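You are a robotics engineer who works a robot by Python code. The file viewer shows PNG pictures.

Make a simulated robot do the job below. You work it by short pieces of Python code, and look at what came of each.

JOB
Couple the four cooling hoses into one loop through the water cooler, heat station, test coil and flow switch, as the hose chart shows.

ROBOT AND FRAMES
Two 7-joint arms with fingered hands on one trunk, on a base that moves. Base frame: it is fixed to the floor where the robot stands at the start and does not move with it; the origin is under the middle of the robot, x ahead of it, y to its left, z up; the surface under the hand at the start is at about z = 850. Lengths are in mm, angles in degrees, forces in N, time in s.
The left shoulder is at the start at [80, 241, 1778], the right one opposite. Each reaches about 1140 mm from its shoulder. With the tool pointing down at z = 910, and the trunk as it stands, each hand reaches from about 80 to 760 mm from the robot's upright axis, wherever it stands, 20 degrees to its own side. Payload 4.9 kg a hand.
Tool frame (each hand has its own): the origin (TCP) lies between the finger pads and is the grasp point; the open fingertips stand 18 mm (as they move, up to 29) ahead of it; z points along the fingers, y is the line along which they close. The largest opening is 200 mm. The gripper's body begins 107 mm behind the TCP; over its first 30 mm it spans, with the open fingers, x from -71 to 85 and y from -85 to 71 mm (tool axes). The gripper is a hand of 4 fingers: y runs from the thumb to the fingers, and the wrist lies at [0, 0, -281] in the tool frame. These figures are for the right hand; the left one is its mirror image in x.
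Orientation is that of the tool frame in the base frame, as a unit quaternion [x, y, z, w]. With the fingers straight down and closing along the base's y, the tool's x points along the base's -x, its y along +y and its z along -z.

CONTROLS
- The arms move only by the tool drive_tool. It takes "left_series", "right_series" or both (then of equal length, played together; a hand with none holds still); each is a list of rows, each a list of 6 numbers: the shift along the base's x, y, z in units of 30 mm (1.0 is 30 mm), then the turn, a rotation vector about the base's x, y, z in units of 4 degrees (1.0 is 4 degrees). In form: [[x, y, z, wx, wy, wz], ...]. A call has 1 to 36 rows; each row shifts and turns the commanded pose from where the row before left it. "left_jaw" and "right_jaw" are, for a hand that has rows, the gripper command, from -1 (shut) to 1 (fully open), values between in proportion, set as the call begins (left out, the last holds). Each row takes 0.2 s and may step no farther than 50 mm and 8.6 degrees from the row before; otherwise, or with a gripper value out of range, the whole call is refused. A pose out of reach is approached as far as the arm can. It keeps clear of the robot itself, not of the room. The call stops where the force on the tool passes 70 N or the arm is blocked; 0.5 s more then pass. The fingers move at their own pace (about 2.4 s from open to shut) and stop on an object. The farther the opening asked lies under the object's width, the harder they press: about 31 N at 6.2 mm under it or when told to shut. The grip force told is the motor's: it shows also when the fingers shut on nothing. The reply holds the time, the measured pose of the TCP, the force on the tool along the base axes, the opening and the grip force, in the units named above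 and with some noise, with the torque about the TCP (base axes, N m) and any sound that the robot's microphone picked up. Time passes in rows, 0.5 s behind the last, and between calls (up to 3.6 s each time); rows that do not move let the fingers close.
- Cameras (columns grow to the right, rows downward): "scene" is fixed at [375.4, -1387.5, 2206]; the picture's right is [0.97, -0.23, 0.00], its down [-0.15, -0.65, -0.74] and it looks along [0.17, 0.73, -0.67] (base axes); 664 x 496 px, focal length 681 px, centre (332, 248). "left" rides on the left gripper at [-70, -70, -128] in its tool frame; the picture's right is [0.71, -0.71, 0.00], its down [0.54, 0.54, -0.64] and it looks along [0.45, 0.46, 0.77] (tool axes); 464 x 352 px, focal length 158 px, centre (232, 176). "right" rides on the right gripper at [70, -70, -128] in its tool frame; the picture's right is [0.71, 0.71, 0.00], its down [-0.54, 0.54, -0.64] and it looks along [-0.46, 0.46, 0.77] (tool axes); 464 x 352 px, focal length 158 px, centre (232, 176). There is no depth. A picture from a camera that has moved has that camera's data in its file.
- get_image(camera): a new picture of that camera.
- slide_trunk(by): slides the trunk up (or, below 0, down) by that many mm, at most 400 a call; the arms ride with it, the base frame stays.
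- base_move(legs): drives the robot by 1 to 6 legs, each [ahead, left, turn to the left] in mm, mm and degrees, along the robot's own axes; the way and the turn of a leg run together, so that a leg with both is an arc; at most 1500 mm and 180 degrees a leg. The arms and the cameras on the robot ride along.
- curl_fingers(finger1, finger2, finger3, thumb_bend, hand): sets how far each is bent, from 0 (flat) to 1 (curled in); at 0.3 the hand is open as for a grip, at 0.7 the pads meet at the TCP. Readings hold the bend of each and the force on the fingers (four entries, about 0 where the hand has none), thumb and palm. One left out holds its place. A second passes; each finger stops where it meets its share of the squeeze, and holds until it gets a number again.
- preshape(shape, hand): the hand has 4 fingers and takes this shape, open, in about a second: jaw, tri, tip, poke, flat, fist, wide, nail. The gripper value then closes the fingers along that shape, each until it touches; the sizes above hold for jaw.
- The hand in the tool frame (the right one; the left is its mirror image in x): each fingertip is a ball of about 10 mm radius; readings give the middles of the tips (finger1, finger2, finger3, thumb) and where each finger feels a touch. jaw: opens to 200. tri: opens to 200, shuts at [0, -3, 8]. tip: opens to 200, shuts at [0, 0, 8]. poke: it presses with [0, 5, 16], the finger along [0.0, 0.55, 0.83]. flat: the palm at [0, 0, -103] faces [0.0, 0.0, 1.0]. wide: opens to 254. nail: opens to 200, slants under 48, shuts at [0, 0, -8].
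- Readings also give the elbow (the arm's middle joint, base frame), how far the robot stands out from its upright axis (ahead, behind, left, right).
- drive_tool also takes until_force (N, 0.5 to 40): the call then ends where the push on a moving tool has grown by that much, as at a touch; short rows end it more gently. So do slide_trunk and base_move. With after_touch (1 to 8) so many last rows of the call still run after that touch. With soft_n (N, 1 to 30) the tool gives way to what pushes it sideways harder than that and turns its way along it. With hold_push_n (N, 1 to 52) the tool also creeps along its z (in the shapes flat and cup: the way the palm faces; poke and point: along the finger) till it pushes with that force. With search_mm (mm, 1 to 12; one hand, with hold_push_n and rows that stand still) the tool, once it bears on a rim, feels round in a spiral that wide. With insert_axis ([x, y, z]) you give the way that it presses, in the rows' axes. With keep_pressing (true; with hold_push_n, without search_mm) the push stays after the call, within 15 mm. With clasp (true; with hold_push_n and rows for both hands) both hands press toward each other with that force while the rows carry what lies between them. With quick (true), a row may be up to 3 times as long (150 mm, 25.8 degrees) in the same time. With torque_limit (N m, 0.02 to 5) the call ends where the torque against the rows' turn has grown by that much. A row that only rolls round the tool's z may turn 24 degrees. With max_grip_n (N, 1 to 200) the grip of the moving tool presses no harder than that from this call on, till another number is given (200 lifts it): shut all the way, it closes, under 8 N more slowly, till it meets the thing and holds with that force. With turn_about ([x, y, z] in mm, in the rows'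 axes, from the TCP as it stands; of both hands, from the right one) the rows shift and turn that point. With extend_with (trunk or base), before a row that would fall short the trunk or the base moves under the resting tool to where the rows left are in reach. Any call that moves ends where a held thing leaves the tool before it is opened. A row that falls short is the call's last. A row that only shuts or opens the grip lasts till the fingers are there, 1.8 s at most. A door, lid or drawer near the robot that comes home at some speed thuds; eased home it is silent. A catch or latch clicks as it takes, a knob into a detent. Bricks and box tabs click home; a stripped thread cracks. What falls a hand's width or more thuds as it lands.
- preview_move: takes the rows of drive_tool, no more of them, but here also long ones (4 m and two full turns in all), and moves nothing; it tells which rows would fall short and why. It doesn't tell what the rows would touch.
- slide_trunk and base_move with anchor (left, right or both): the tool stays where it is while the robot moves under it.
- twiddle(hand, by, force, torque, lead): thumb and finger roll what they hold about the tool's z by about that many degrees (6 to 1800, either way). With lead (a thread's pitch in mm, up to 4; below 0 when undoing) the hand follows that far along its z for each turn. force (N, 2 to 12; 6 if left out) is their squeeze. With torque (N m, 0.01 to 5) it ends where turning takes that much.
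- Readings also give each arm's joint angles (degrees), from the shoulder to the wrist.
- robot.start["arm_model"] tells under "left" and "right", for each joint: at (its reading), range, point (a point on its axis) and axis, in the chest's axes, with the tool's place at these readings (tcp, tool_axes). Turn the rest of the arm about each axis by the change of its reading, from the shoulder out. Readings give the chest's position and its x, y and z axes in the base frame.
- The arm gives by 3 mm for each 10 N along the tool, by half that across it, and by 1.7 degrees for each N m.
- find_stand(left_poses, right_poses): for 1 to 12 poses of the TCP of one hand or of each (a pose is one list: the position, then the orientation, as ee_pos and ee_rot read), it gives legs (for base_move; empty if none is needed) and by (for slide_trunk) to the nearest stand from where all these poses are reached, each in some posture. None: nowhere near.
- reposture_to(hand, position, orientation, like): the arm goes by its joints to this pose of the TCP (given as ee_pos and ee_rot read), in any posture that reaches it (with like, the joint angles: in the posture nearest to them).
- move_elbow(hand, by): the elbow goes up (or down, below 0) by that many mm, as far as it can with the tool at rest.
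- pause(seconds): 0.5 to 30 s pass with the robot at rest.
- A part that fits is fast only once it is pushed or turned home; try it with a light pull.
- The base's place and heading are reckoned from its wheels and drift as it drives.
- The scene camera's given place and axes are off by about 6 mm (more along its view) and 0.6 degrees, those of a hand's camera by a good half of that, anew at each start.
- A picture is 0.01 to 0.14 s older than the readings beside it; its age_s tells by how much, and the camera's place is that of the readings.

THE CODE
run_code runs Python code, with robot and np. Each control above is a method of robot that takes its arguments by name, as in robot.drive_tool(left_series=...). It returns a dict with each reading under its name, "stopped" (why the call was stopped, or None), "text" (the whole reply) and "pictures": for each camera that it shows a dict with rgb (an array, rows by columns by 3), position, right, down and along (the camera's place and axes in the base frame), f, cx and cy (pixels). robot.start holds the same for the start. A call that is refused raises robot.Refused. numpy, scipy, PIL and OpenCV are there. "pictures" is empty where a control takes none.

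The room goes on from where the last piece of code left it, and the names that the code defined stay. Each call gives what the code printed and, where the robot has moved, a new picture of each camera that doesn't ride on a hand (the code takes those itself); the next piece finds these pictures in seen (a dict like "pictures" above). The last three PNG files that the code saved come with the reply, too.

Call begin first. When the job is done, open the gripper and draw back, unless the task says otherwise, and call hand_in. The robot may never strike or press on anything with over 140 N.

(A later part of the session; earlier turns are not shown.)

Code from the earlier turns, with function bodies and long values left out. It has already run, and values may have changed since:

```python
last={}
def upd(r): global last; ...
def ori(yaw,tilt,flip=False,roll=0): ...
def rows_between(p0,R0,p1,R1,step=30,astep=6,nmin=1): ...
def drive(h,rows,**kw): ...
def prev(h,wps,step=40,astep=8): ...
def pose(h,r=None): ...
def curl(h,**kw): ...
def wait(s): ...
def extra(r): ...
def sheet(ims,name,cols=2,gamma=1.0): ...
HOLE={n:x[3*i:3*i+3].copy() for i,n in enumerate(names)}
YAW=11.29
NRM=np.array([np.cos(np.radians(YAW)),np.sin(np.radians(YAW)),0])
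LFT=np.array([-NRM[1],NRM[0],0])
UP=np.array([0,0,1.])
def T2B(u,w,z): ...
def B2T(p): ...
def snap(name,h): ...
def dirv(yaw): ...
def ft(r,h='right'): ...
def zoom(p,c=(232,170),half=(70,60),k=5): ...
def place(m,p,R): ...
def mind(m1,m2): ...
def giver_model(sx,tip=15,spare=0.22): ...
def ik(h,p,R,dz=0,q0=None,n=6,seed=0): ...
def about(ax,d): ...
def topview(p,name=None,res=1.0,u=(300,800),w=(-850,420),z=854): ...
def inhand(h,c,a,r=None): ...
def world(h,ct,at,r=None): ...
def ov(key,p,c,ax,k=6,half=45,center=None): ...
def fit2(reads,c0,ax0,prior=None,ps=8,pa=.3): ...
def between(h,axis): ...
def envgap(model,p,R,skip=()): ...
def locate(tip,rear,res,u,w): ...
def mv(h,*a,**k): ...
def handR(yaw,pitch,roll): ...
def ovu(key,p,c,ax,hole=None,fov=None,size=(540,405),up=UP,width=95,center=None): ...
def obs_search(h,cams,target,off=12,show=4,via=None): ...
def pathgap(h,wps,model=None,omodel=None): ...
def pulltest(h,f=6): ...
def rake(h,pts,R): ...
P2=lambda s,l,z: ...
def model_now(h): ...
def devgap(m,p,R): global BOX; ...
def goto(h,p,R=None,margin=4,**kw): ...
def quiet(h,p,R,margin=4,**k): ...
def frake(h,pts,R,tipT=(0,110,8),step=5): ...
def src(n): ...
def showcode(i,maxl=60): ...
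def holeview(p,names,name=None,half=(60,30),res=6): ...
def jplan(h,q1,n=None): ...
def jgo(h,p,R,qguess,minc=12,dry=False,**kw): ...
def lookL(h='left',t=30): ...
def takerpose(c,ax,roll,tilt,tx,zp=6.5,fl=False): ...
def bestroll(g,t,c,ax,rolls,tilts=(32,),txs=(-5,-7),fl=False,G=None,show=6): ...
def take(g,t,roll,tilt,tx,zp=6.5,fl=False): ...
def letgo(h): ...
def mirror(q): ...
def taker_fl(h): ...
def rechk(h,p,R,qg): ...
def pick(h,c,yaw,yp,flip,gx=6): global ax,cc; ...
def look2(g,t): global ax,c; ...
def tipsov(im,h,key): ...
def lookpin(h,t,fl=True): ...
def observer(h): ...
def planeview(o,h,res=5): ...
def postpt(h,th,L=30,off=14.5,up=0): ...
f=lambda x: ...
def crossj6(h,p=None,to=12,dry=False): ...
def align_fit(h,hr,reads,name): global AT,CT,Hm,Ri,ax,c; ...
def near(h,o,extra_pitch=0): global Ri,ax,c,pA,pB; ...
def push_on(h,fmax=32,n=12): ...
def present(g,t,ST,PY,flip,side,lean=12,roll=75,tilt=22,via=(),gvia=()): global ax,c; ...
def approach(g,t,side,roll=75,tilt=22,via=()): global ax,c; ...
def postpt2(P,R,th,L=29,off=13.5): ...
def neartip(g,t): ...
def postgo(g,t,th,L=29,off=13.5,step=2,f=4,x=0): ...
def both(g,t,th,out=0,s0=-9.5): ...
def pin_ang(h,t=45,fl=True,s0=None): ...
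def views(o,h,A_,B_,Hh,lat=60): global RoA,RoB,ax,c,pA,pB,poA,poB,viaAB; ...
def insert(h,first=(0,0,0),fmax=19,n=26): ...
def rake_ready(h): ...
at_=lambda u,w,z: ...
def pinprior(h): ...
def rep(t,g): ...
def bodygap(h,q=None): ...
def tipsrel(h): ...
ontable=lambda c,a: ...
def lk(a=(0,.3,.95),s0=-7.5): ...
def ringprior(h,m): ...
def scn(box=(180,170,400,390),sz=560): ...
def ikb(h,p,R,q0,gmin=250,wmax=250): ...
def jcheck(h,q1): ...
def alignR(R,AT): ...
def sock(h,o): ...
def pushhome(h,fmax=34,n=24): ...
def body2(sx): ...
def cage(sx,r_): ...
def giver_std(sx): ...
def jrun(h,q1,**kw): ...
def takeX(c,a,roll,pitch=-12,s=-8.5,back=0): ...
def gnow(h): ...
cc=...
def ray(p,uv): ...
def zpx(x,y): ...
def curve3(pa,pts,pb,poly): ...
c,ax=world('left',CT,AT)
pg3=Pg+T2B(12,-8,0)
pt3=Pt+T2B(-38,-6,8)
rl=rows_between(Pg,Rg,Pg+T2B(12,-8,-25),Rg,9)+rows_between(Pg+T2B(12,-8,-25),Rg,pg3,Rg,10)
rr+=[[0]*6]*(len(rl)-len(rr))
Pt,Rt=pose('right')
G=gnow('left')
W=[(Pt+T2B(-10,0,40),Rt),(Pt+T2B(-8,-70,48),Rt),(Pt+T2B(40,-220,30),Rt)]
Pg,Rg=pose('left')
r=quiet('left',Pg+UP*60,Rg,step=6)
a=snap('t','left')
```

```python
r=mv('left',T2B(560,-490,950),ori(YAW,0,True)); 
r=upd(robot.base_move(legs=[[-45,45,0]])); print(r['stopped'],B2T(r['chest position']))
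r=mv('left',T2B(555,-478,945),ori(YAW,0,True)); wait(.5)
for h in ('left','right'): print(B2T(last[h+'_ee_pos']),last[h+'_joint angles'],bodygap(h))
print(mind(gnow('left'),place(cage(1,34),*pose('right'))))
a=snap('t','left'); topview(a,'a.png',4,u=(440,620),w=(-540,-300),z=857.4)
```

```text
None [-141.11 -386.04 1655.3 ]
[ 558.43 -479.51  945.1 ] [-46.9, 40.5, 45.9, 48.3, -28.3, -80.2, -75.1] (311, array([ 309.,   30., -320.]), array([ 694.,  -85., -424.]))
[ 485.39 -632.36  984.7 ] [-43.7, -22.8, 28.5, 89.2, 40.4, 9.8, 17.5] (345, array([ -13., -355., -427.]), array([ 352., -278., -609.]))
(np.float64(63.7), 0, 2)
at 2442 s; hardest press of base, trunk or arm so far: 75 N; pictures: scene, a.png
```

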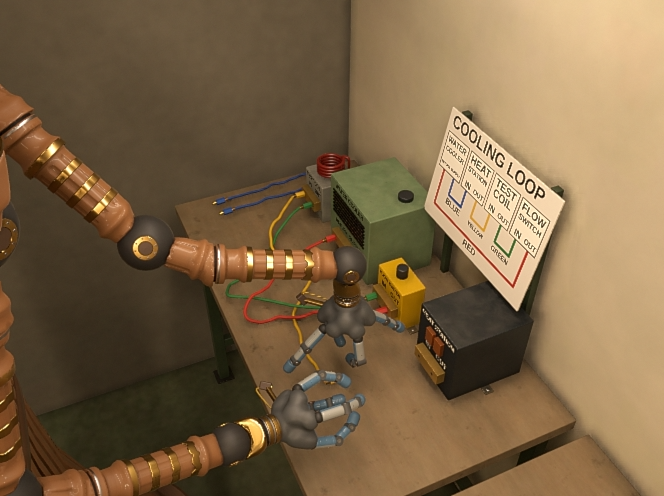

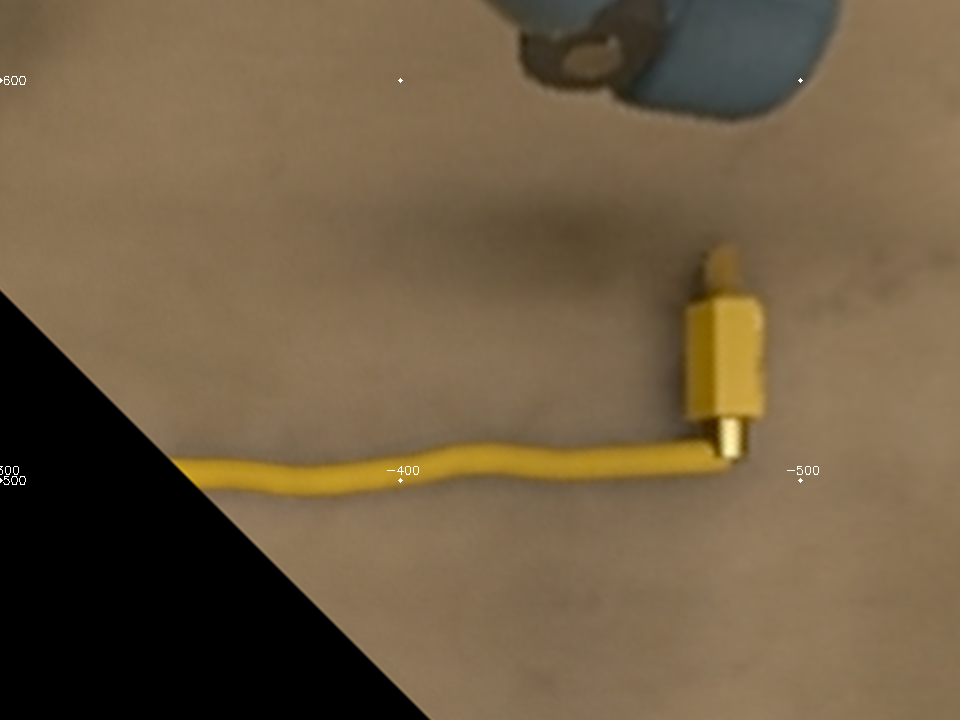

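```python
c,yaw=locate((720,245),(731,460),4,(440,620),(-540,-300))
LEAN=-28; PY=YAW+5
aS=about(LFT,5).apply(dirv(PY)); print(B2T(aS))
ST=T2B(538,-462,928)
Rg=about(aS,LEAN)*about(LFT,5)*ori(PY,0,True); CT0=np.array([-7.5,0,-5.]); pg=ST-Rg.apply(CT0)
G2=place(giver_std(-1),pg,Rg); print('giver env',envgap(giver_std(-1),pg,Rg))
RO=135+LEAN
for d in (0,10,30,60,90,120,165):
    p_,R_=takeX(ST,aS,RO,pitch=0,s=-9.5,back=d); e,q=ikb('right',p_,R_,[-30,-15,10,85,40,20,70],gmin=200)
    print(d,tuple(map(float,mind(G2,place(cage(1,33),p_,R_)))),envgap(cage(1,33),p_,R_),e,q,bodygap('right',q)[0])
print('closed',mind(G2,place(cage(1,17),*takeX(ST,aS,RO,pitch=0,s=-9.5))))
pw,Rw=takeX(ST,aS,RO,pitch=0,s=-9.5,back=175); pw=pw+UP*15
Gp=place(giver_model(-1,25,0),np.r_[(c+7*dirv(yaw))[:2],855],ori(yaw,0,True)); Gp2=place(giver_model(-1,25,0),np.r_[(c+7*dirv(yaw))[:2],912],ori(yaw,0,True))
print('wait',B2T(pw),mind(Gp,place(cage(1,34),pw,Rw)),mind(Gp2,place(cage(1,34),pw,Rw)),mind(gnow('left'),place(cage(1,34),pw,Rw)))
W=[(pw-LFT*150,Rw),(pw,Rw)]; print(pathgap('right',W,cage(1,34),gnow('left')),prev('right',W)[:100])
```

```text
plug [ 530.13 -481.46  857.4 ] yaw 14.2 len 53.8
[ 0.99  0.09 -0.09]
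giver env (47.1, 8, 11)
0 (1.9, 11.0, 12.0) (9.9, 3, 11) 0.0 [-28.5  -3.7   2.5  61.9  39.5  32.7  74. ] 253
10 (11.1, 5.0, 11.0) (10.8, 3, 11) 0.0 [-28.7  -5.    2.1  63.4  40.7  32.9  73.1] 253
30 (21.9, 9.0, 1.0) (12.5, 3, 11) 0.0 [-28.8  -7.5   1.1  66.2  42.7  33.4  71.3] 252
60 (12.7, 10.0, 2.0) (15.1, 3, 11) 0.0 [-28.8 -11.1  -0.6  69.9  45.1  34.3  69.2] 248
90 (2.2, 10.0, 2.0) (17.7, 3, 11) 0.0 [-28.6 -14.5  -2.2  73.1  46.7  35.5  67.7] 243
120 (12.4, 11.0, 5.0) (20.3, 3, 11) 0.0 [-28.7 -17.8  -3.7  76.   48.   36.9  66.4] 235
165 (49.6, 11.0, 5.0) (36.0, 4, 11) 0.0 [-29.4 -22.4  -5.7  79.6  49.5  39.5  65. ] 221
closed (np.float64(-1.7), 5, 11)
wait [ 347.46 -478.73  959.67] (np.float64(51.2), 11, 5) (np.float64(24.4), 11, 5) (np.float64(41.5), 11, 2)
((46.8, 3, 11), 38.6) every row is in reach
right fingertips at the last pose, as now bent (base frame): [[447.0, -408.0,
at 2442 s; hardest press of base, trunk or arm so far: 75 N; pictures: scene
```

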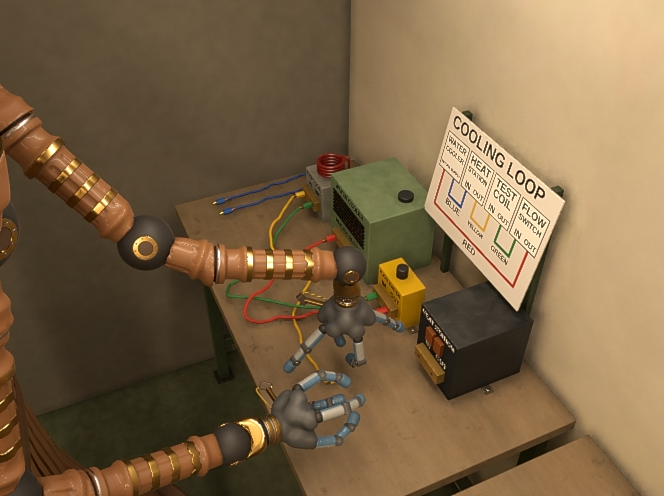

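```python
for w_ in W: r=goto('right',*w_,step=20)
print(r['right_joint angles'],bodygap('right'))
curl('right',finger1=0.55,thumb_bend=0.55)
ok=pick('left',c,yaw,yaw-1,True,gx=6.5)
print(last['left_touch'],last['left_fingertips'])
```

```text
[-46.4, -24.8, 1.0, 84.0, 63.4, 45.3, 56.7] (229, array([ -28., -353., -424.]), array([ 208., -116., -669.]))
gap (46.6, 8, 2) (0.1, 20.0, array([-38.,  45.,  45.,  22., -35., -62., -67.]), array([ 219., -336., 1361.]))
touch [620.5, -369.2, 852.0] [ 620.43 -366.77  857.4 ] [0.0, 1.0, 0.0, 0.0, 0.6, 0.0]
  bend [0.13, 0.72, 0.13, 0.62] tips [[-134.9, -0.6, -4.9], [0.0, 18.0, -8.8], [134.5, 0.4, -4.8], [0.1, -17.1, -8.9]] F [3.3, 3.3, 3.2, 0.0, 3.4, 0.0] ft [-0.8, -0.3, 6.4] z 853.5
  bend [0.22, 0.72, 0.23, 0.62] tips [[-121.8, 0.8, 3.4], [0.0, 18.0, -8.8], [121.2, -0.4, 1.7], [0.1, -17.1, -8.9]] F [0.0, 3.2, 0.1, 0.1, 3.4, 0.0] ft [0.2, -0.1, -0.4] z 884.1
17.0 5.2
True
  bend [0.26, 0.73, 0.26, 0.62] tips [[-114.9, 0.1, 5.8], [1.0, 17.5, -9.4], [116.4, -0.4, 5.2], [0.3, -16.7, -8.6]] F [0.0, 6.6, 0.0, 0.0, 6.8, 0.0] ft [0.5, 0.7, 0.4] z 884.1
[None, [1.2, 9.5, -6.8], None, [-1.3, -9.6, -6.5]]
[None, [1.2, 9.5, -6.8], None, [-1.3, -9.6, -6.5]] [[-114.9, 0.1, 5.8], [1.0, 17.5, -9.4], [116.4, -0.4, 5.2], [0.3, -16.7, -8.6]]
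at 2460 s; hardest press of base, trunk or arm so far: 75 N; pictures: scene, a.png
```

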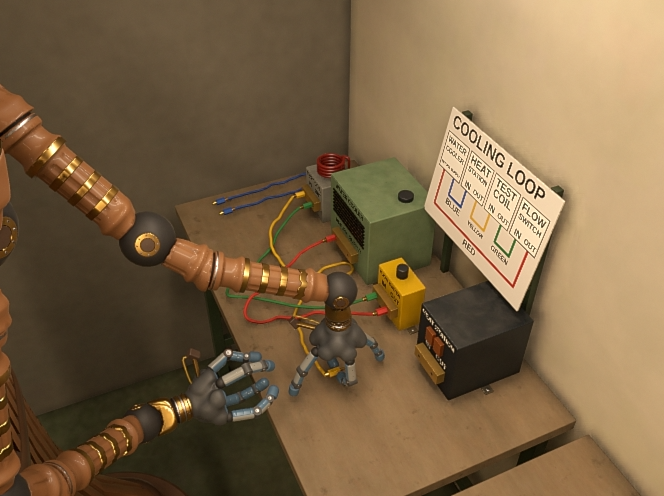

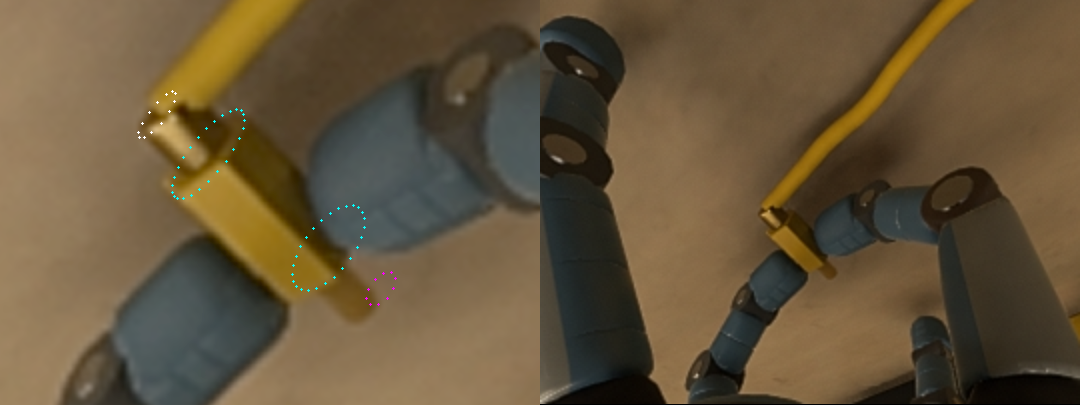

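```python
cc,aa=fit2({'L':[(28,362,312),(-14,205,158),(-24.5,160,120)]},cc,ax,lambda c_,a_:[(inhand('left',c_,a_)[0][2]+6.3)/1.]+between('left',1)(c_,a_)); CT,AT=inhand('left',cc,aa); print(CT,AT)
ST=T2B(538,-464,934)
Rg=about(aS,LEAN)*about(LFT,5)*ori(PY-3,0,True); pg=ST-Rg.apply(CT)
P,R=pose('left')
r=goto('left',P+UP*25+LFT*5,R,step=8); r=goto('left',pg,Rg,step=6,astep=3,fine=True); ft(r,'left'); print(r.get('left_touch'),r['left_joint angles'],bodygap('left')[0])
c,ax=world('left',CT,AT); gx_=pose('left')[1].apply([1,0,0])
W=[takeX(c,gx_,RO,pitch=0,s=-9.5,back=d) for d in (150,45)]
gp=pathgap('right',W,model_now('right')[:12]+body2(1),gnow('left')); print(gp)
if gp[1]>6 and r['left_finger forces'][1]>4:
    r=goto('right',*W[0],step=12,fine=True); r=goto('right',*W[1],step=8,until_force=3); print(r['stopped'],r['right_finger forces'],bodygap('right')[0])
    ft(last,'left'); print(last.get('left_touch'))
c,ax=world('left',CT,AT)
g_=snap('g','left'); t_=snap('t','right')
sheet([tipsov(ov('G',g_,c,ax,center=c-ax*15),'right','G'),tipsov(ov('T',t_,c,ax,k=9,half=30),'left','T'),zoom(g_,(232,150),(135,101),2),zoom(t_,(232,150),(135,101),2)],'a.png',2)
```

```text
fit [ 611.78 -370.52  890.89] [ 0.99  0.11 -0.01] res [-0.6  0.1  0.7  0.7 -0.8 -0.7 -0.2 -0.1  0.6  0.4 -0.  -0.5  1. ]
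[-7.86  0.1  -6.8 ] [0.99 0.12 0.01]
  bend [0.26, 0.73, 0.26, 0.62] tips [[-114.9, 0.1, 5.8], [1.0, 17.5, -9.4], [116.4, -0.4, 5.2], [0.3, -16.7, -8.6]] F [0.0, 6.3, 0.0, 0.1, 6.3, 0.0] ft [0.5, -0.5, 0.4] z 928.0
[None, [1.2, 9.4, -7.0], None, [-0.2, -8.5, -7.2]] [-43.9, 34.2, 55.5, 55.4, -0.2, -81.1, -91.4] 302
((15.9, 3, 11), 6.3)
None [0.1, 0.0, 0.1, 0.0, 0.0, 0.0] 259
  bend [0.26, 0.73, 0.26, 0.62] tips [[-114.9, 0.1, 5.8], [1.0, 17.5, -9.4], [116.4, -0.4, 5.2], [0.5, -14.2, -8.8]] F [0.0, 6.3, 0.1, 0.0, 5.8, 0.1] ft [-0.3, -0.9, -0.2] z 927.8
[None, [1.1, 9.8, -7.3], None, [0.4, -7.8, -6.0]]
at 2470 s; hardest press of base, trunk or arm so far: 75 N; pictures: scene, a.png
```

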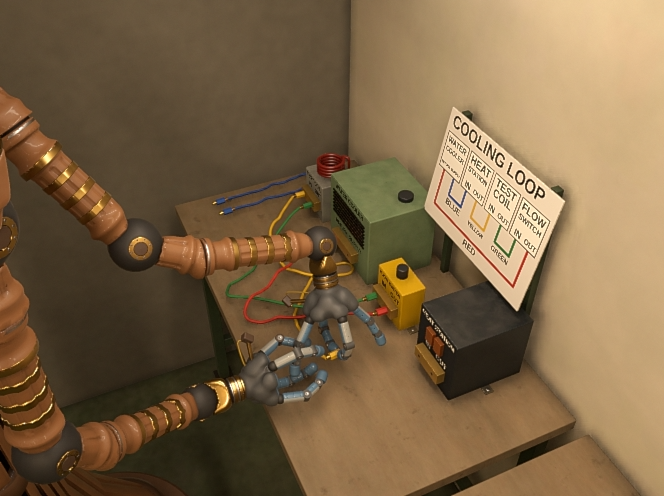

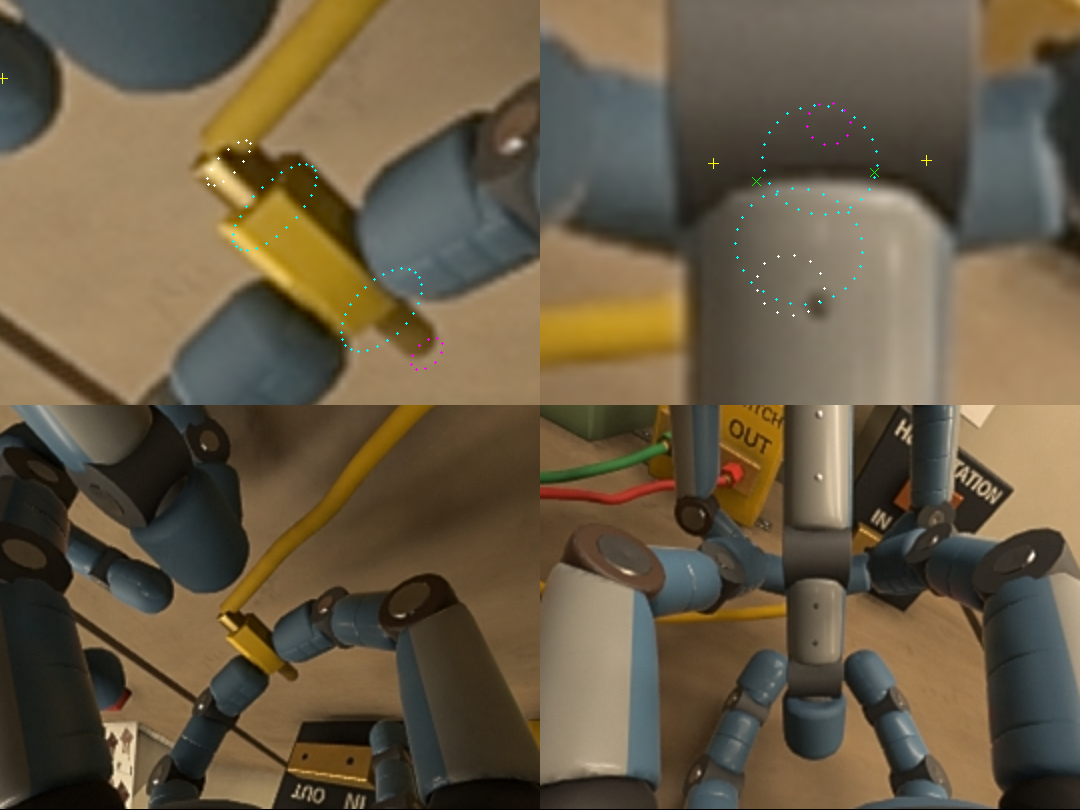

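```python
cc,aa=fit2({'G':[(28,421,343),(-14,265,198),(-24.5,217,153)]},c,ax,lambda c_,a_:[(inhand('left',c_,a_)[0][2]+6.0)/1.]+between('left',1)(c_,a_)); CT,AT=inhand('left',cc,aa); print(CT,AT)
c,ax=world('left',CT,AT)
curl('right',finger1=0.612,thumb_bend=0.612,finger2=0.612,finger3=0.612)
p_,R_=takeX(c-9*ax+9*gx_,gx_,RO,pitch=0,s=-9.0)
r=goto('right',p_-R_.apply([0,0,25]),R_,step=4,fine=True,until_force=2.5)
r=goto('right',p_,R_,step=2.5,until_force=2.5); print(r['stopped'],r['right_finger forces'],r['right_ft_force']); ft(r,'left'); print(r.get('left_touch'))
c,ax=world('left',CT,AT); ct,at=inhand('right',c,ax); s_=(8-ct[2])/at[2]; print('ring',ct+at*s_,'s',s_,at)
g_=snap('g','left'); t_=snap('t','right')
sheet([tipsov(ov('G',g_,c,ax,center=c-ax*5),'right','G'),tipsov(ov('T',t_,c,ax),'left','T'),zoom(g_,(232,150),(135,101),2),zoom(t_,(232,150),(135,101),2)],'a.png',2)
```

```text
fit [ 616.86 -352.33  933.61] [ 0.99  0.13 -0.03] res [ 0.2 -0.1  0.  -0.3  0.1  0.3 -0.2 -0.1 -0.1 -0.  -0.   0.3 -0.4]
[-9.77  0.25 -5.75] [0.99 0.1  0.02]
None [0.0, 0.1, 0.0, 0.0, 0.0, 0.1] [0.3, 1.1, 0.4]
  bend [0.26, 0.73, 0.26, 0.62] tips [[-114.9, 0.1, 5.8], [1.0, 17.5, -9.4], [116.4, -0.4, 5.2], [0.5, -14.2, -8.8]] F [0.0, 6.4, 0.0, 0.1, 5.8, 0.0] ft [0.2, 0.4, 0.0] z 927.6
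[None, [0.7, 10.4, -7.1], None, [-0.5, -7.8, -6.9]]
ring [ 0.11 -1.78  8.  ] s -10.343427135796523 [0.06 0.09 0.99]
at 2476 s; hardest press of base, trunk or arm so far: 75 N; pictures: scene, a.png
```

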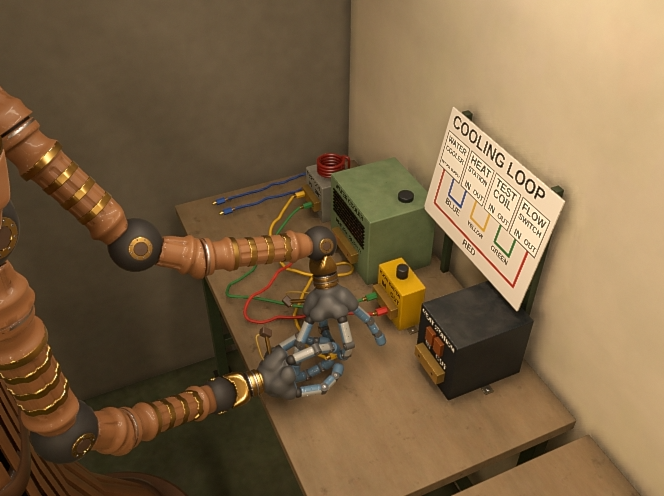

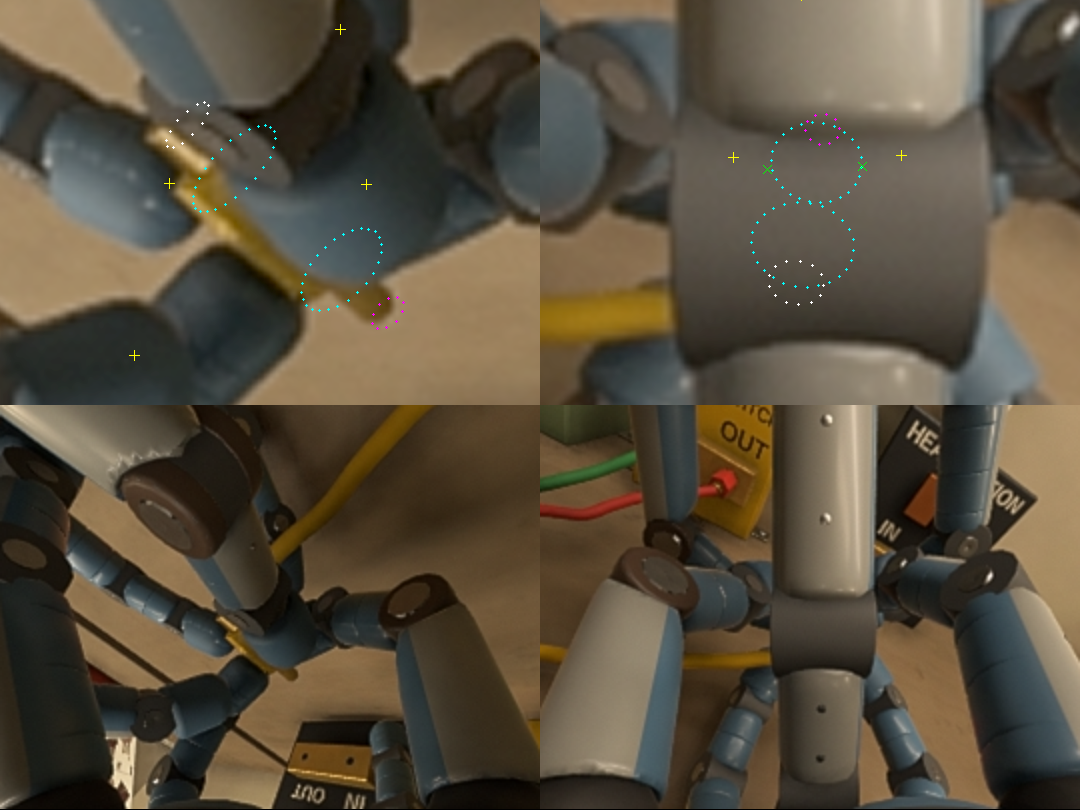

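```python
P,R=pose('right'); r=quiet('right',P+R.apply([0.5,-1.0,1.2]),R,step=1.5,until_force=2.5)
def two(g,t):
    ft(last,t); print('     ',last.get(t+'_touch'),'giver',last[g+'_finger forces'],last.get(g+'_touch'))
curl('right',finger1=0.655,finger2=0.655,finger3=0.655,thumb_bend=0.65); two('left','right')
curl('right',finger1=0.70,finger3=0.70); two('left','right')
c,ax=world('left',CT,AT); ct,at=inhand('right',c,ax); s_=(8-ct[2])/at[2]; print('ring',ct+at*s_,'s',s_,at)
g_=snap('g','left')
sheet([tipsov(ov('G',g_,c,ax,center=c-ax*5),'right','G'),zoom(g_,(232,150),(135,101),2)],'a.png',2)
```

```text
bend [0.65, 0.65, 0.65, 0.65] tips [[22.9, -0.1, 8.5], [-0.6, 22.2, 8.8], [-22.9, 0.1, 8.7], [0.8, -23.1, 9.2]] F [0.0, 0.0, 0.0, 0.0, 0.1, 0.1] ft [-0.3, 0.1, 0.8] z 933.8
      None giver [0.1, 6.6, 0.0, 0.1, 5.9, 0.0] [None, [-0.2, 9.6, -7.4], None, [0.8, -8.2, -6.1]]
  bend [0.66, 0.65, 0.66, 0.65] tips [[15.9, -1.2, 11.3], [-0.6, 22.2, 8.8], [-14.6, 0.0, 12.1], [0.8, -23.1, 9.2]] F [10.0, 0.0, 8.6, 0.0, 0.0, 0.0] ft [-4.0, -0.3, 1.4] z 933.2
      [[9.1, 0.4, 13.9], None, [-7.8, -0.3, 11.0], None] giver [0.0, 8.9, 0.0, 0.0, 6.1, 0.1] [None, [-0.2, 10.9, -7.8], None, [-0.4, -7.8, -6.0]]
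ring [ 1.66 -0.95  8.  ] s -11.594429869686376 [0.06 0.09 0.99]
at 2478 s; hardest press of base, trunk or arm so far: 75 N; pictures: scene, a.png
```

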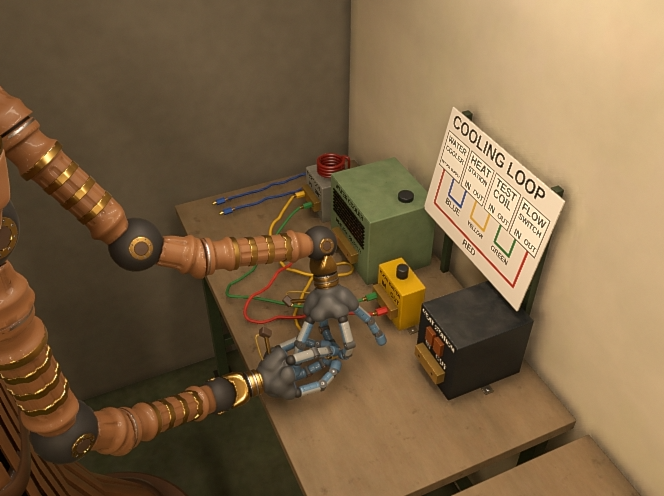

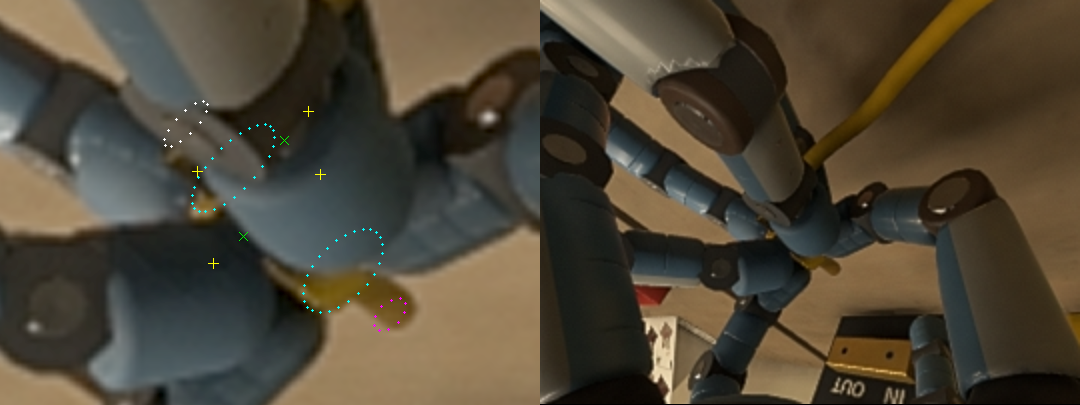

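```python
curl('right',finger2=0.675,thumb_bend=0.67); two('left','right')
curl('right',finger2=0.695,thumb_bend=0.685); two('left','right')
r=drive('left',[[0]*6]*4,max_grip_n=1); two('left','right'); print(r['left_fingertips'],r['left_ft_force'])
g_=snap('g','left')
sheet([tipsov(ov('G',g_,c,ax,center=c-ax*5),'right','G'),zoom(g_,(232,150),(135,101),2)],'a.png',2)
```

```text
bend [0.66, 0.66, 0.66, 0.67] tips [[15.8, -1.1, 11.4], [-0.1, 18.5, 9.4], [-14.6, 0.0, 12.1], [0.2, -18.3, 8.2]] F [10.5, 2.2, 8.9, 0.0, 0.6, 0.0] ft [-3.4, -0.6, 0.2] z 933.1
      [[10.4, 0.3, 13.5], [0.4, 9.5, 8.6], [-8.3, -0.3, 12.8], [1.0, -9.2, 9.4]] giver [0.1, 8.9, 0.0, 0.0, 6.4, 0.0] [None, [0.1, 11.3, -7.7], None, [0.7, -7.9, -5.6]]
  bend [0.66, 0.65, 0.66, 0.68] tips [[16.1, -0.2, 11.5], [-0.1, 18.9, 11.7], [-14.6, 0.0, 12.1], [-0.6, -15.7, 8.9]] F [10.3, 8.0, 8.8, 0.0, 8.9, 0.1] ft [-4.2, 0.7, 0.3] z 933.2
      [[9.6, 0.4, 14.5], [-1.5, 11.0, 11.0], [-7.9, 1.2, 11.7], [0.9, -8.3, 10.2]] giver [0.0, 9.6, 0.1, 0.1, 6.8, 0.1] [None, [-1.4, 10.7, -8.1], None, [-0.5, -8.0, -6.6]]
  bend [0.66, 0.65, 0.66, 0.68] tips [[15.8, -0.8, 12.1], [-0.1, 18.9, 11.7], [-14.6, 0.0, 12.1], [-0.6, -15.7, 8.9]] F [9.2, 7.9, 8.8, 0.0, 8.3, 0.1] ft [-5.5, 0.3, 0.2] z 932.9
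      [[10.9, -0.1, 13.4], [-1.0, 10.9, 11.3], [-8.5, 0.8, 11.2], [1.0, -8.3, 8.9]] giver [0.0, 3.5, 0.0, 0.0, 1.3, 0.0] [[-137.9, -0.3, 4.2], [-1.4, 12.5, -7.7], None, [0.7, -7.7, -4.3]]
[[-128.1, 0.2, 0.1], [1.0, 18.2, -7.6], [135.7, -0.2, -4.5], [-0.5, -16.9, -8.1]] [5.6, 0.6, 0.8]
at 2482 s; hardest press of base, trunk or arm so far: 75 N; pictures: scene, a.png
```

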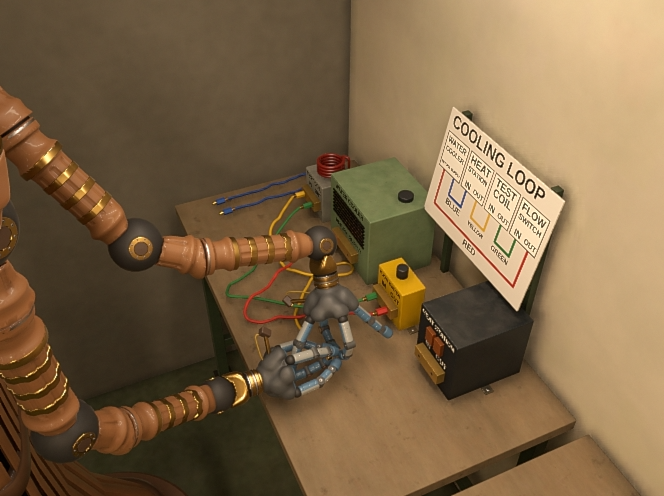

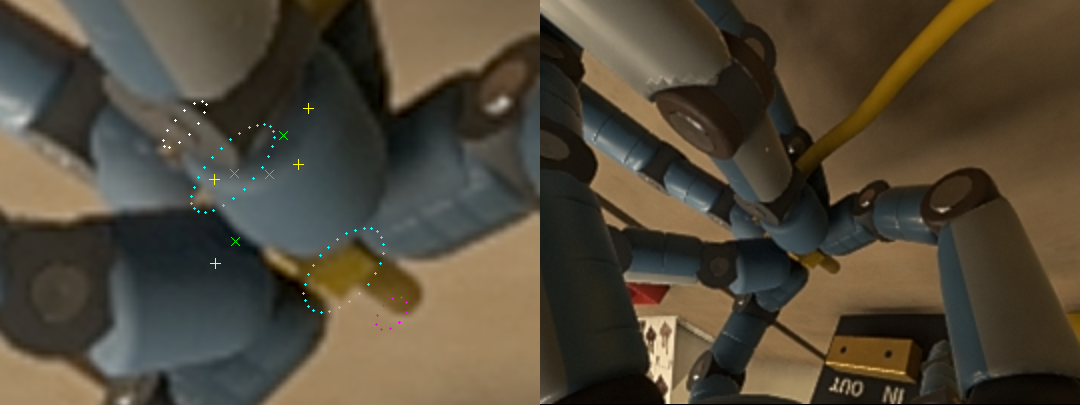

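```python
Pg,Rg=pose('left'); gx_=Rg.apply([1,0,0]); up_=Rg.apply([0,0,-1.])
r=quiet('left',Pg+gx_*14,Rg,step=2,until_force=12); two('left','right')
r=drive('left',[[0]*6]*3,left_jaw=-0.70,max_grip_n=200); two('left','right'); print(r['left_fingertips'])
W=[(Pg+gx_*55+up_*10,Rg),(Pg+gx_*65+up_*150,Rg)]
M=place(model_now('right')[:12]+body2(1),*pose('right'))
gp=pathgap('left',W[:1],giver_model(-1,25,0)[:12]+body2(-1),M); print(gp)
r=quiet('left',*W[0],step=5,until_force=5)
gp=pathgap('left',W[1:],giver_model(-1,25,0)[:12]+body2(-1),M); print(gp,prev('left',W[1:])[:50])
two('left','right')
g_=snap('g','left'); t_=snap('t','right'); P,R=pose('right'); cc,aa=world('right',np.array([0.5,1,21.]),np.array([0,0,1.]))
sheet([tipsov(ov('G',g_,cc,aa),'right','G'),ov('T',t_,cc,aa),zoom(g_,(232,150),(135,101),2),zoom(t_,(232,150),(135,101),2)],'a.png',2)
```

```text
bend [0.66, 0.65, 0.66, 0.68] tips [[15.4, 0.8, 11.1], [-0.1, 18.9, 11.7], [-14.6, 0.0, 12.1], [0.1, -15.2, 7.8]] F [8.7, 7.6, 8.5, 0.0, 8.9, 0.0] ft [-2.6, 1.0, 0.8] z 933.9
      [[8.7, 0.3, 12.7], [-0.6, 10.9, 11.2], [-8.3, 1.3, 11.8], [1.0, -7.7, 8.9]] giver [0.1, 0.6, 0.0, 0.1, 0.1, 0.0] [[-147.6, 1.4, -2.1], [-5.2, 10.6, -9.2], None, None]
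  bend [0.66, 0.65, 0.66, 0.68] tips [[15.4, 0.8, 11.1], [-0.1, 18.9, 11.7], [-14.6, 0.0, 12.1], [0.1, -15.2, 7.8]] F [8.9, 8.0, 8.5, 0.0, 8.4, 0.1] ft [-7.3, 0.1, 3.0] z 933.7
      [[9.3, -0.3, 12.6], [-1.0, 11.5, 10.5], [-8.1, 1.9, 12.2], [0.1, -7.7, 8.8]] giver [0.0, 0.0, 0.0, 0.0, 0.1, 0.0] [[-152.6, -1.2, -6.7], None, None, None]
[[-140.0, 0.0, -8.3], [-0.1, 23.5, -7.9], [145.1, -0.5, -13.6], [-0.3, -24.8, -7.8]]
((23.5, 8, 2), -5.0)
((-4.9, 8, 1), 13.2) every row is in reach
left fingertips at the last 
  bend [0.66, 0.65, 0.66, 0.68] tips [[15.4, 0.8, 11.1], [-0.1, 18.9, 11.7], [-14.6, 0.0, 12.1], [0.1, -15.2, 7.8]] F [8.8, 7.6, 8.3, 0.0, 8.4, 0.0] ft [-0.9, -0.6, 0.0] z 932.9
      [[9.1, -0.1, 12.5], [-0.3, 11.3, 10.7], [-8.8, 1.0, 12.1], [0.8, -7.2, 9.4]] giver [0.0, 0.0, 0.1, 0.0, 0.0, 0.0] None
at 2488 s; hardest press of base, trunk or arm so far: 75 N; pictures: scene, a.png
```

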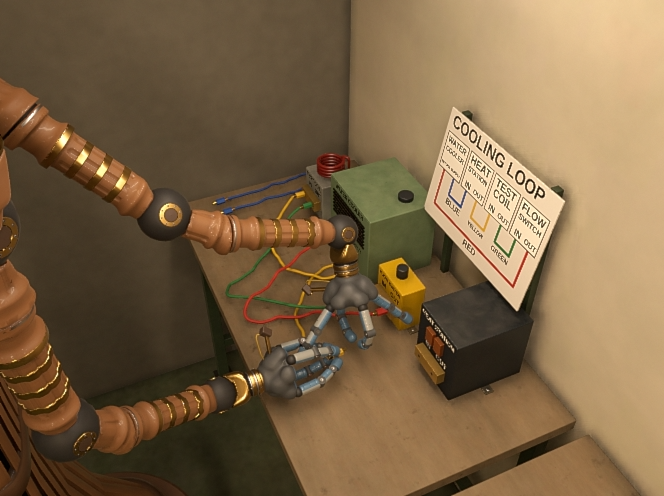

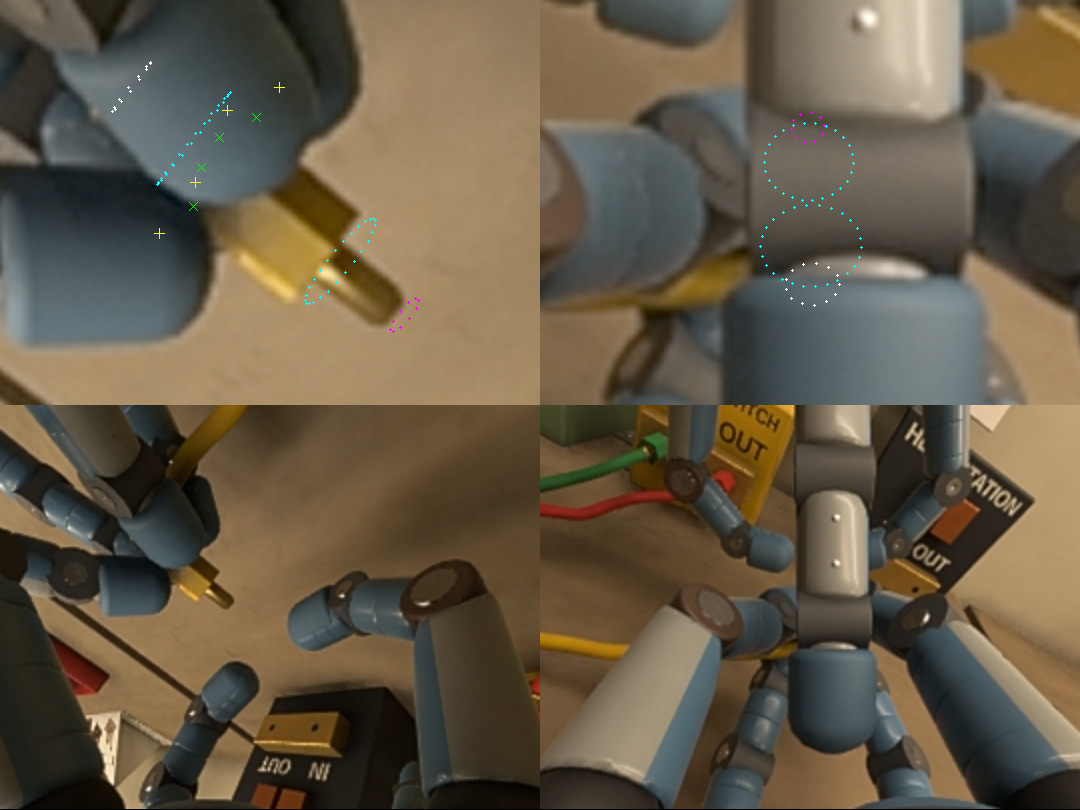

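```python
cc,aa=fit2({'G':[(28,394,312),(14,328,262),(None,262,212)]},cc,aa,ringprior('right',[0.2,1.2,11.]),ps=3,pa=.12); CT,AT=inhand('right',cc,aa); print(CT,AT); tipsrel('right')
Pg,Rg=pose('left'); gm=giver_model(-1,25,0)[:12]+body2(-1)
W=[(Pg+up_*55-gx_*8,Rg),(Pg+up_*55-gx_*12+UP*80,Rg),(T2B(560,-330,1100),Rg)]
gp=pathgap('left',W,gm,M); print(gp,prev('left',W)[:50])
if gp[0][0]>8 and gp[1]>6:
    r=goto('left',*W[0],step=6,until_force=4); r=goto('left',*W[1],step=12,until_force=4); r=goto('left',*W[2]); print(r['left_joint angles'],bodygap('left'))
    observer('left'); two('left','right')
    t_=snap('t','right'); sheet([ov('T',t_,*world('right',CT,AT)),zoom(t_,(232,150),(135,101),2)],'a.png',2)
```

```text
fit [ 622.49 -354.38  932.95] [ 0.97  0.22 -0.09] res [ 0.5  0.2 -0.3 -0.1 -1.  -0.3 -0.5  0.4  0.  -0.3  1.9  0.6]
[ 1.85  1.98 19.72] [-0.03  0.02  1.  ]
  s -9.0 r 13.3;  s -7.7 r 17.2;  s -7.1 r 16.8;  s -12.1 r 17.1;
((14.9, 8, 1), 12.8) every row is in reach
left fingertips at the last 
[-40.1, 35.0, 56.9, 82.3, -1.9, -110.8, -95.9] (319, array([ 307.,   87., -352.]), array([ 705.,  194., -302.]))
  bend [0.59, 0.6, 0.6, 0.6] tips [[-35.7, 0.3, 8.6], [0.4, 33.8, 8.4], [35.6, 0.5, 7.8], [-0.4, -35.1, 8.3]] F [0.1, 0.0, 0.0, 0.0, 0.1, 0.0] ft [-0.1, -0.2, -0.6] z 1100.2
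  bend [0.66, 0.65, 0.66, 0.68] tips [[15.4, 0.8, 11.1], [-0.1, 18.9, 11.7], [-14.6, 0.0, 12.1], [0.1, -13.5, 7.5]] F [8.8, 7.7, 8.4, 0.0, 8.4, 0.1] ft [-0.8, -1.1, -0.4] z 933.0
      [[8.4, 0.0, 12.0], [-1.5, 11.1, 10.7], [-7.6, 0.5, 12.2], [0.8, -8.7, 8.9]] giver [0.1, 0.0, 0.0, 0.0, 0.1, 0.0] None
at 2499 s; hardest press of base, trunk or arm so far: 75 N; pictures: scene, a.png
```

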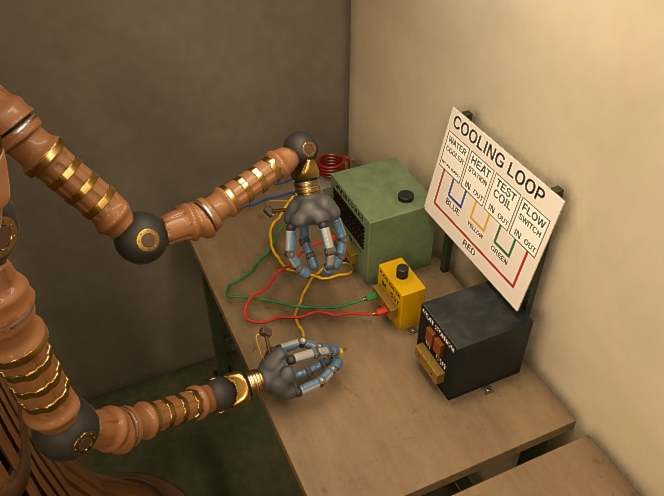

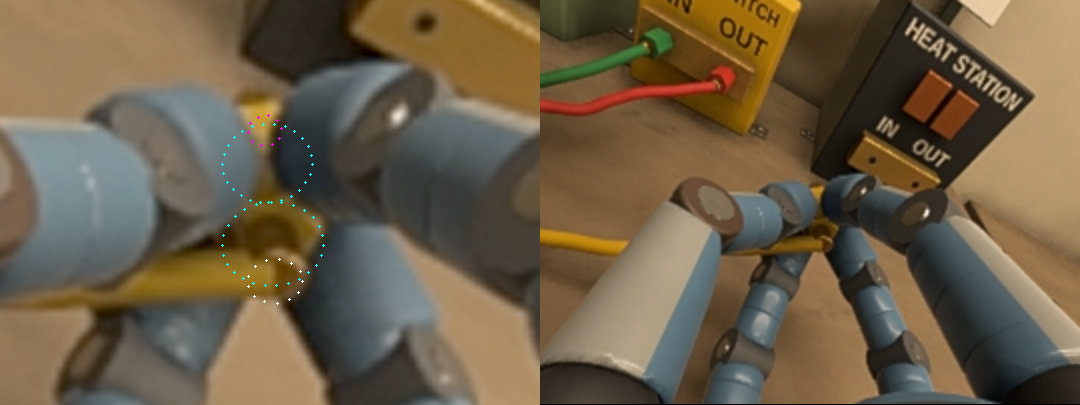

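```python
AT=np.array([0.08,-0.08,1.]); AT/=np.linalg.norm(AT); CT=np.array([1.,0.5,19.7])
r=goto('right',pose('right')[0]+UP*15-NRM*10,handR(YAW+3,-8,135),step=6,astep=3)
r=mv('left',T2B(480,-290,1100),ori(YAW,0,True))
r=upd(robot.base_move(legs=[[100,-60,0]])); print(r['stopped'],B2T(r['chest position']),B2T(r['right_ee_pos']),B2T(r['right_ft_force'])); ft(r,'right')
Hh=HOLE['heatOUT']; Ri=alignR(handR(YAW,-8,135),AT); pi_=Hh-NRM*30-Ri.apply(CT+28*AT)
print(B2T(Ri.apply([0,0,1])),envgap(model_now('right'),pi_,Ri),prev('right',[(pi_-NRM*10+UP*12,Ri),(pi_,Ri),(pi_+NRM*45,Ri)])[:60])
r=goto('right',pi_-NRM*10+UP*14,Ri,step=8,astep=3,until_force=5); r=goto('right',pi_,Ri,step=4,until_force=4); ft(r,'right'); print(r['right_joint angles'],bodygap('right'))
B=obs_search('left',[Hh-NRM*110+LFT*70+UP*280,Hh-NRM*90+LFT*90+UP*265,Hh-NRM*130+LFT*50+UP*300],Hh-NRM*25,show=5)
A=obs_search('left',[Hh-NRM*70+LFT*190+UP*170,Hh-NRM*80+LFT*200+UP*130,Hh-NRM*90+LFT*230+UP*130],Hh-NRM*25,show=6)
for L_ in (A[:5],B[:5]):
    for x in L_:
        o=ik('left',x[6],x[7],q0=last['left_joint angles'])[0]; print(o[:3],bodygap('left',o[2])[0])
sheet([ovu('L',snap('b','right'),*world('right',CT,AT),Hh,center=pose('right')[0]+NRM*25)],'a.png',1)
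```

```text
None [ -37.48 -448.75 1656.8 ] [ 611.12 -528.16  948.2 ] [ 0.41  0.02 -0.1 ]
  bend [0.66, 0.65, 0.66, 0.68] tips [[15.4, 0.8, 11.1], [1.0, 18.1, 11.9], [-14.2, 0.8, 12.4], [-0.4, -14.0, 8.8]] F [8.7, 7.7, 8.0, 0.1, 8.5, 0.1] ft [0.4, 0.1, -0.1] z 948.2
[ 0.99  0.   -0.11] (14.0, 6, 11) every row is in reach
right fingertips at the last pose, as 
  bend [0.66, 0.65, 0.66, 0.68] tips [[15.4, 0.8, 11.1], [1.0, 18.1, 11.9], [-15.2, -0.6, 12.2], [-0.4, -14.0, 8.8]] F [8.9, 7.8, 7.8, 0.1, 8.4, 0.0] ft [0.6, 0.5, 0.3] z 911.2
[-42.5, -1.4, 24.8, 57.6, 33.4, 31.4, 108.2] (261, array([ 106., -239., -448.]), array([ 413., -143., -710.]))
984 (True, array([ 620.3 , -525.48, 1189.4 ]), 330, 31.9, 92.9) [ 695.17 -615.99 1078.1 ]
983 (True, array([ 640.3 , -505.48, 1174.4 ]), 330, 18.9, 97.6) [ 707.48 -606.17 1067.01]
982 (True, array([ 600.3 , -545.48, 1209.4 ]), 330, 52.8, 91.1) [ 681.06 -626.23 1094.77]
981 (True, array([ 600.3 , -545.48, 1209.4 ]), 300, 49.8, 116.3) [ 705.36 -599.5  1098.82]
981 (True, array([ 620.3 , -525.48, 1189.4 ]), 300, 27.6, 115.9) [ 719.82 -589.29 1078.91]
939 (True, array([ 640.3 , -365.48, 1039.4 ]), 0, 21.1, 49.2) [ 675.13 -523.27 1030.87]
923 (True, array([ 660.3 , -405.48, 1079.4 ]), 30, 31.2, 30.6) [ 651.07 -557.57 1024.92]
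921 (True, array([ 650.3 , -395.48, 1039.4 ]), 30, 32.4, 15.5) [ 648.84 -554.34 1008.67]
920 (True, array([ 640.3 , -365.48, 1039.4 ]), 30, 43.0, 32.5) [ 641.04 -525.94 1018.56]
827 (True, array([ 660.3 , -405.48, 1079.4 ]), 150, 36.7, 36.9) [ 651.07 -476.47  934.28]
-156 (False, array([ 640.3 , -365.48, 1039.4 ]), 120, 24.6, 32.5) [ 616.08 -484.09  932.03]
(0.1, 45.0, array([ -12.,   17.,    3.,   75.,   45.,  -70., -124.])) 316
(0.2, 48.0, array([  28.,   26.,  -68.,   82.,   44.,  -57., -124.])) 411
(0.1, 38.0, array([  32.,   21.,  -66.,   79.,   51.,  -49., -134.])) 386
(0.1, 31.0, array([  39.,   16.,  -65.,   83.,   54.,  -52., -141.])) 362
(0.1, 42.0, array([-37.,  21.,  55.,  57.,  46., -73.,  50.])) 286
(0.0, 34.0, array([-58.,  49.,  59.,  61., -38., -81., -91.])) 293
(0.0, 33.0, array([-52.,  47.,  52.,  57., -28., -82., -92.])) 312
(0.0, 31.0, array([-59.,  45.,  48.,  64., -36., -84., -84.])) 275
(0.0, 30.0, array([-55.,  49.,  55.,  62., -36., -85., -63.])) 306
(0.0, 32.0, array([-51.,  50.,  57.,  57., -33., -83., -67.])) 326
at 2511 s; hardest press of base, trunk or arm so far: 75 N; pictures: scene, a.png
```

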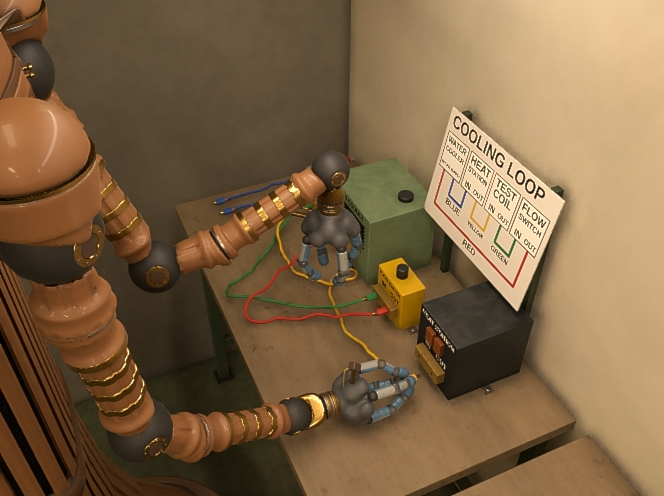

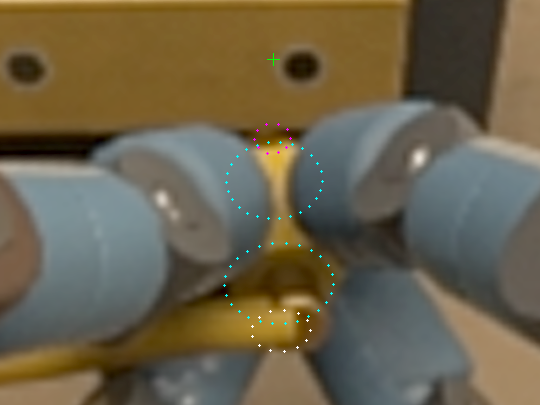

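```python
A0=list(A[3]); A0[6]=A0[6]+UP*5
print(views('left','right',A0,B[2],Hh,lat=40)); print(last['left_joint angles'],bodygap('left'))
```

```text
((43.1, 10, 2), 36.4) every row is in reach
left fingertips at the last pose, as now bent (base frame): [[760.0, -480.0, 1079.0], [794.0, -515.0, 1084.0], [827.0, -481.0, 1
  goto err [-0.44 -2.73  2.34] 0.2 ["left joints allow a turn about the tool's z of: [20.0, -360.0]", 'hardest press of base, trunk or arm so far: 75 N', 'stops so far: 5, the hardest at 89 N']
  bend [0.66, 0.65, 0.66, 0.68] tips [[15.4, 0.8, 11.1], [1.0, 18.1, 11.9], [-15.2, -0.6, 12.2], [-0.4, -14.0, 8.8]] F [8.9, 7.8, 8.0, 0.0, 8.5, 0.0] ft [0.2, 0.4, -0.2] z 910.7
True
[-57.2, 42.1, 41.6, 65.5, -32.1, -86.5, -82.1] (273, array([ 272.,  -19., -310.]), array([ 655., -175., -284.]))
at 2531 s; hardest press of base, trunk or arm so far: 75 N; pictures: scene, a.png
```

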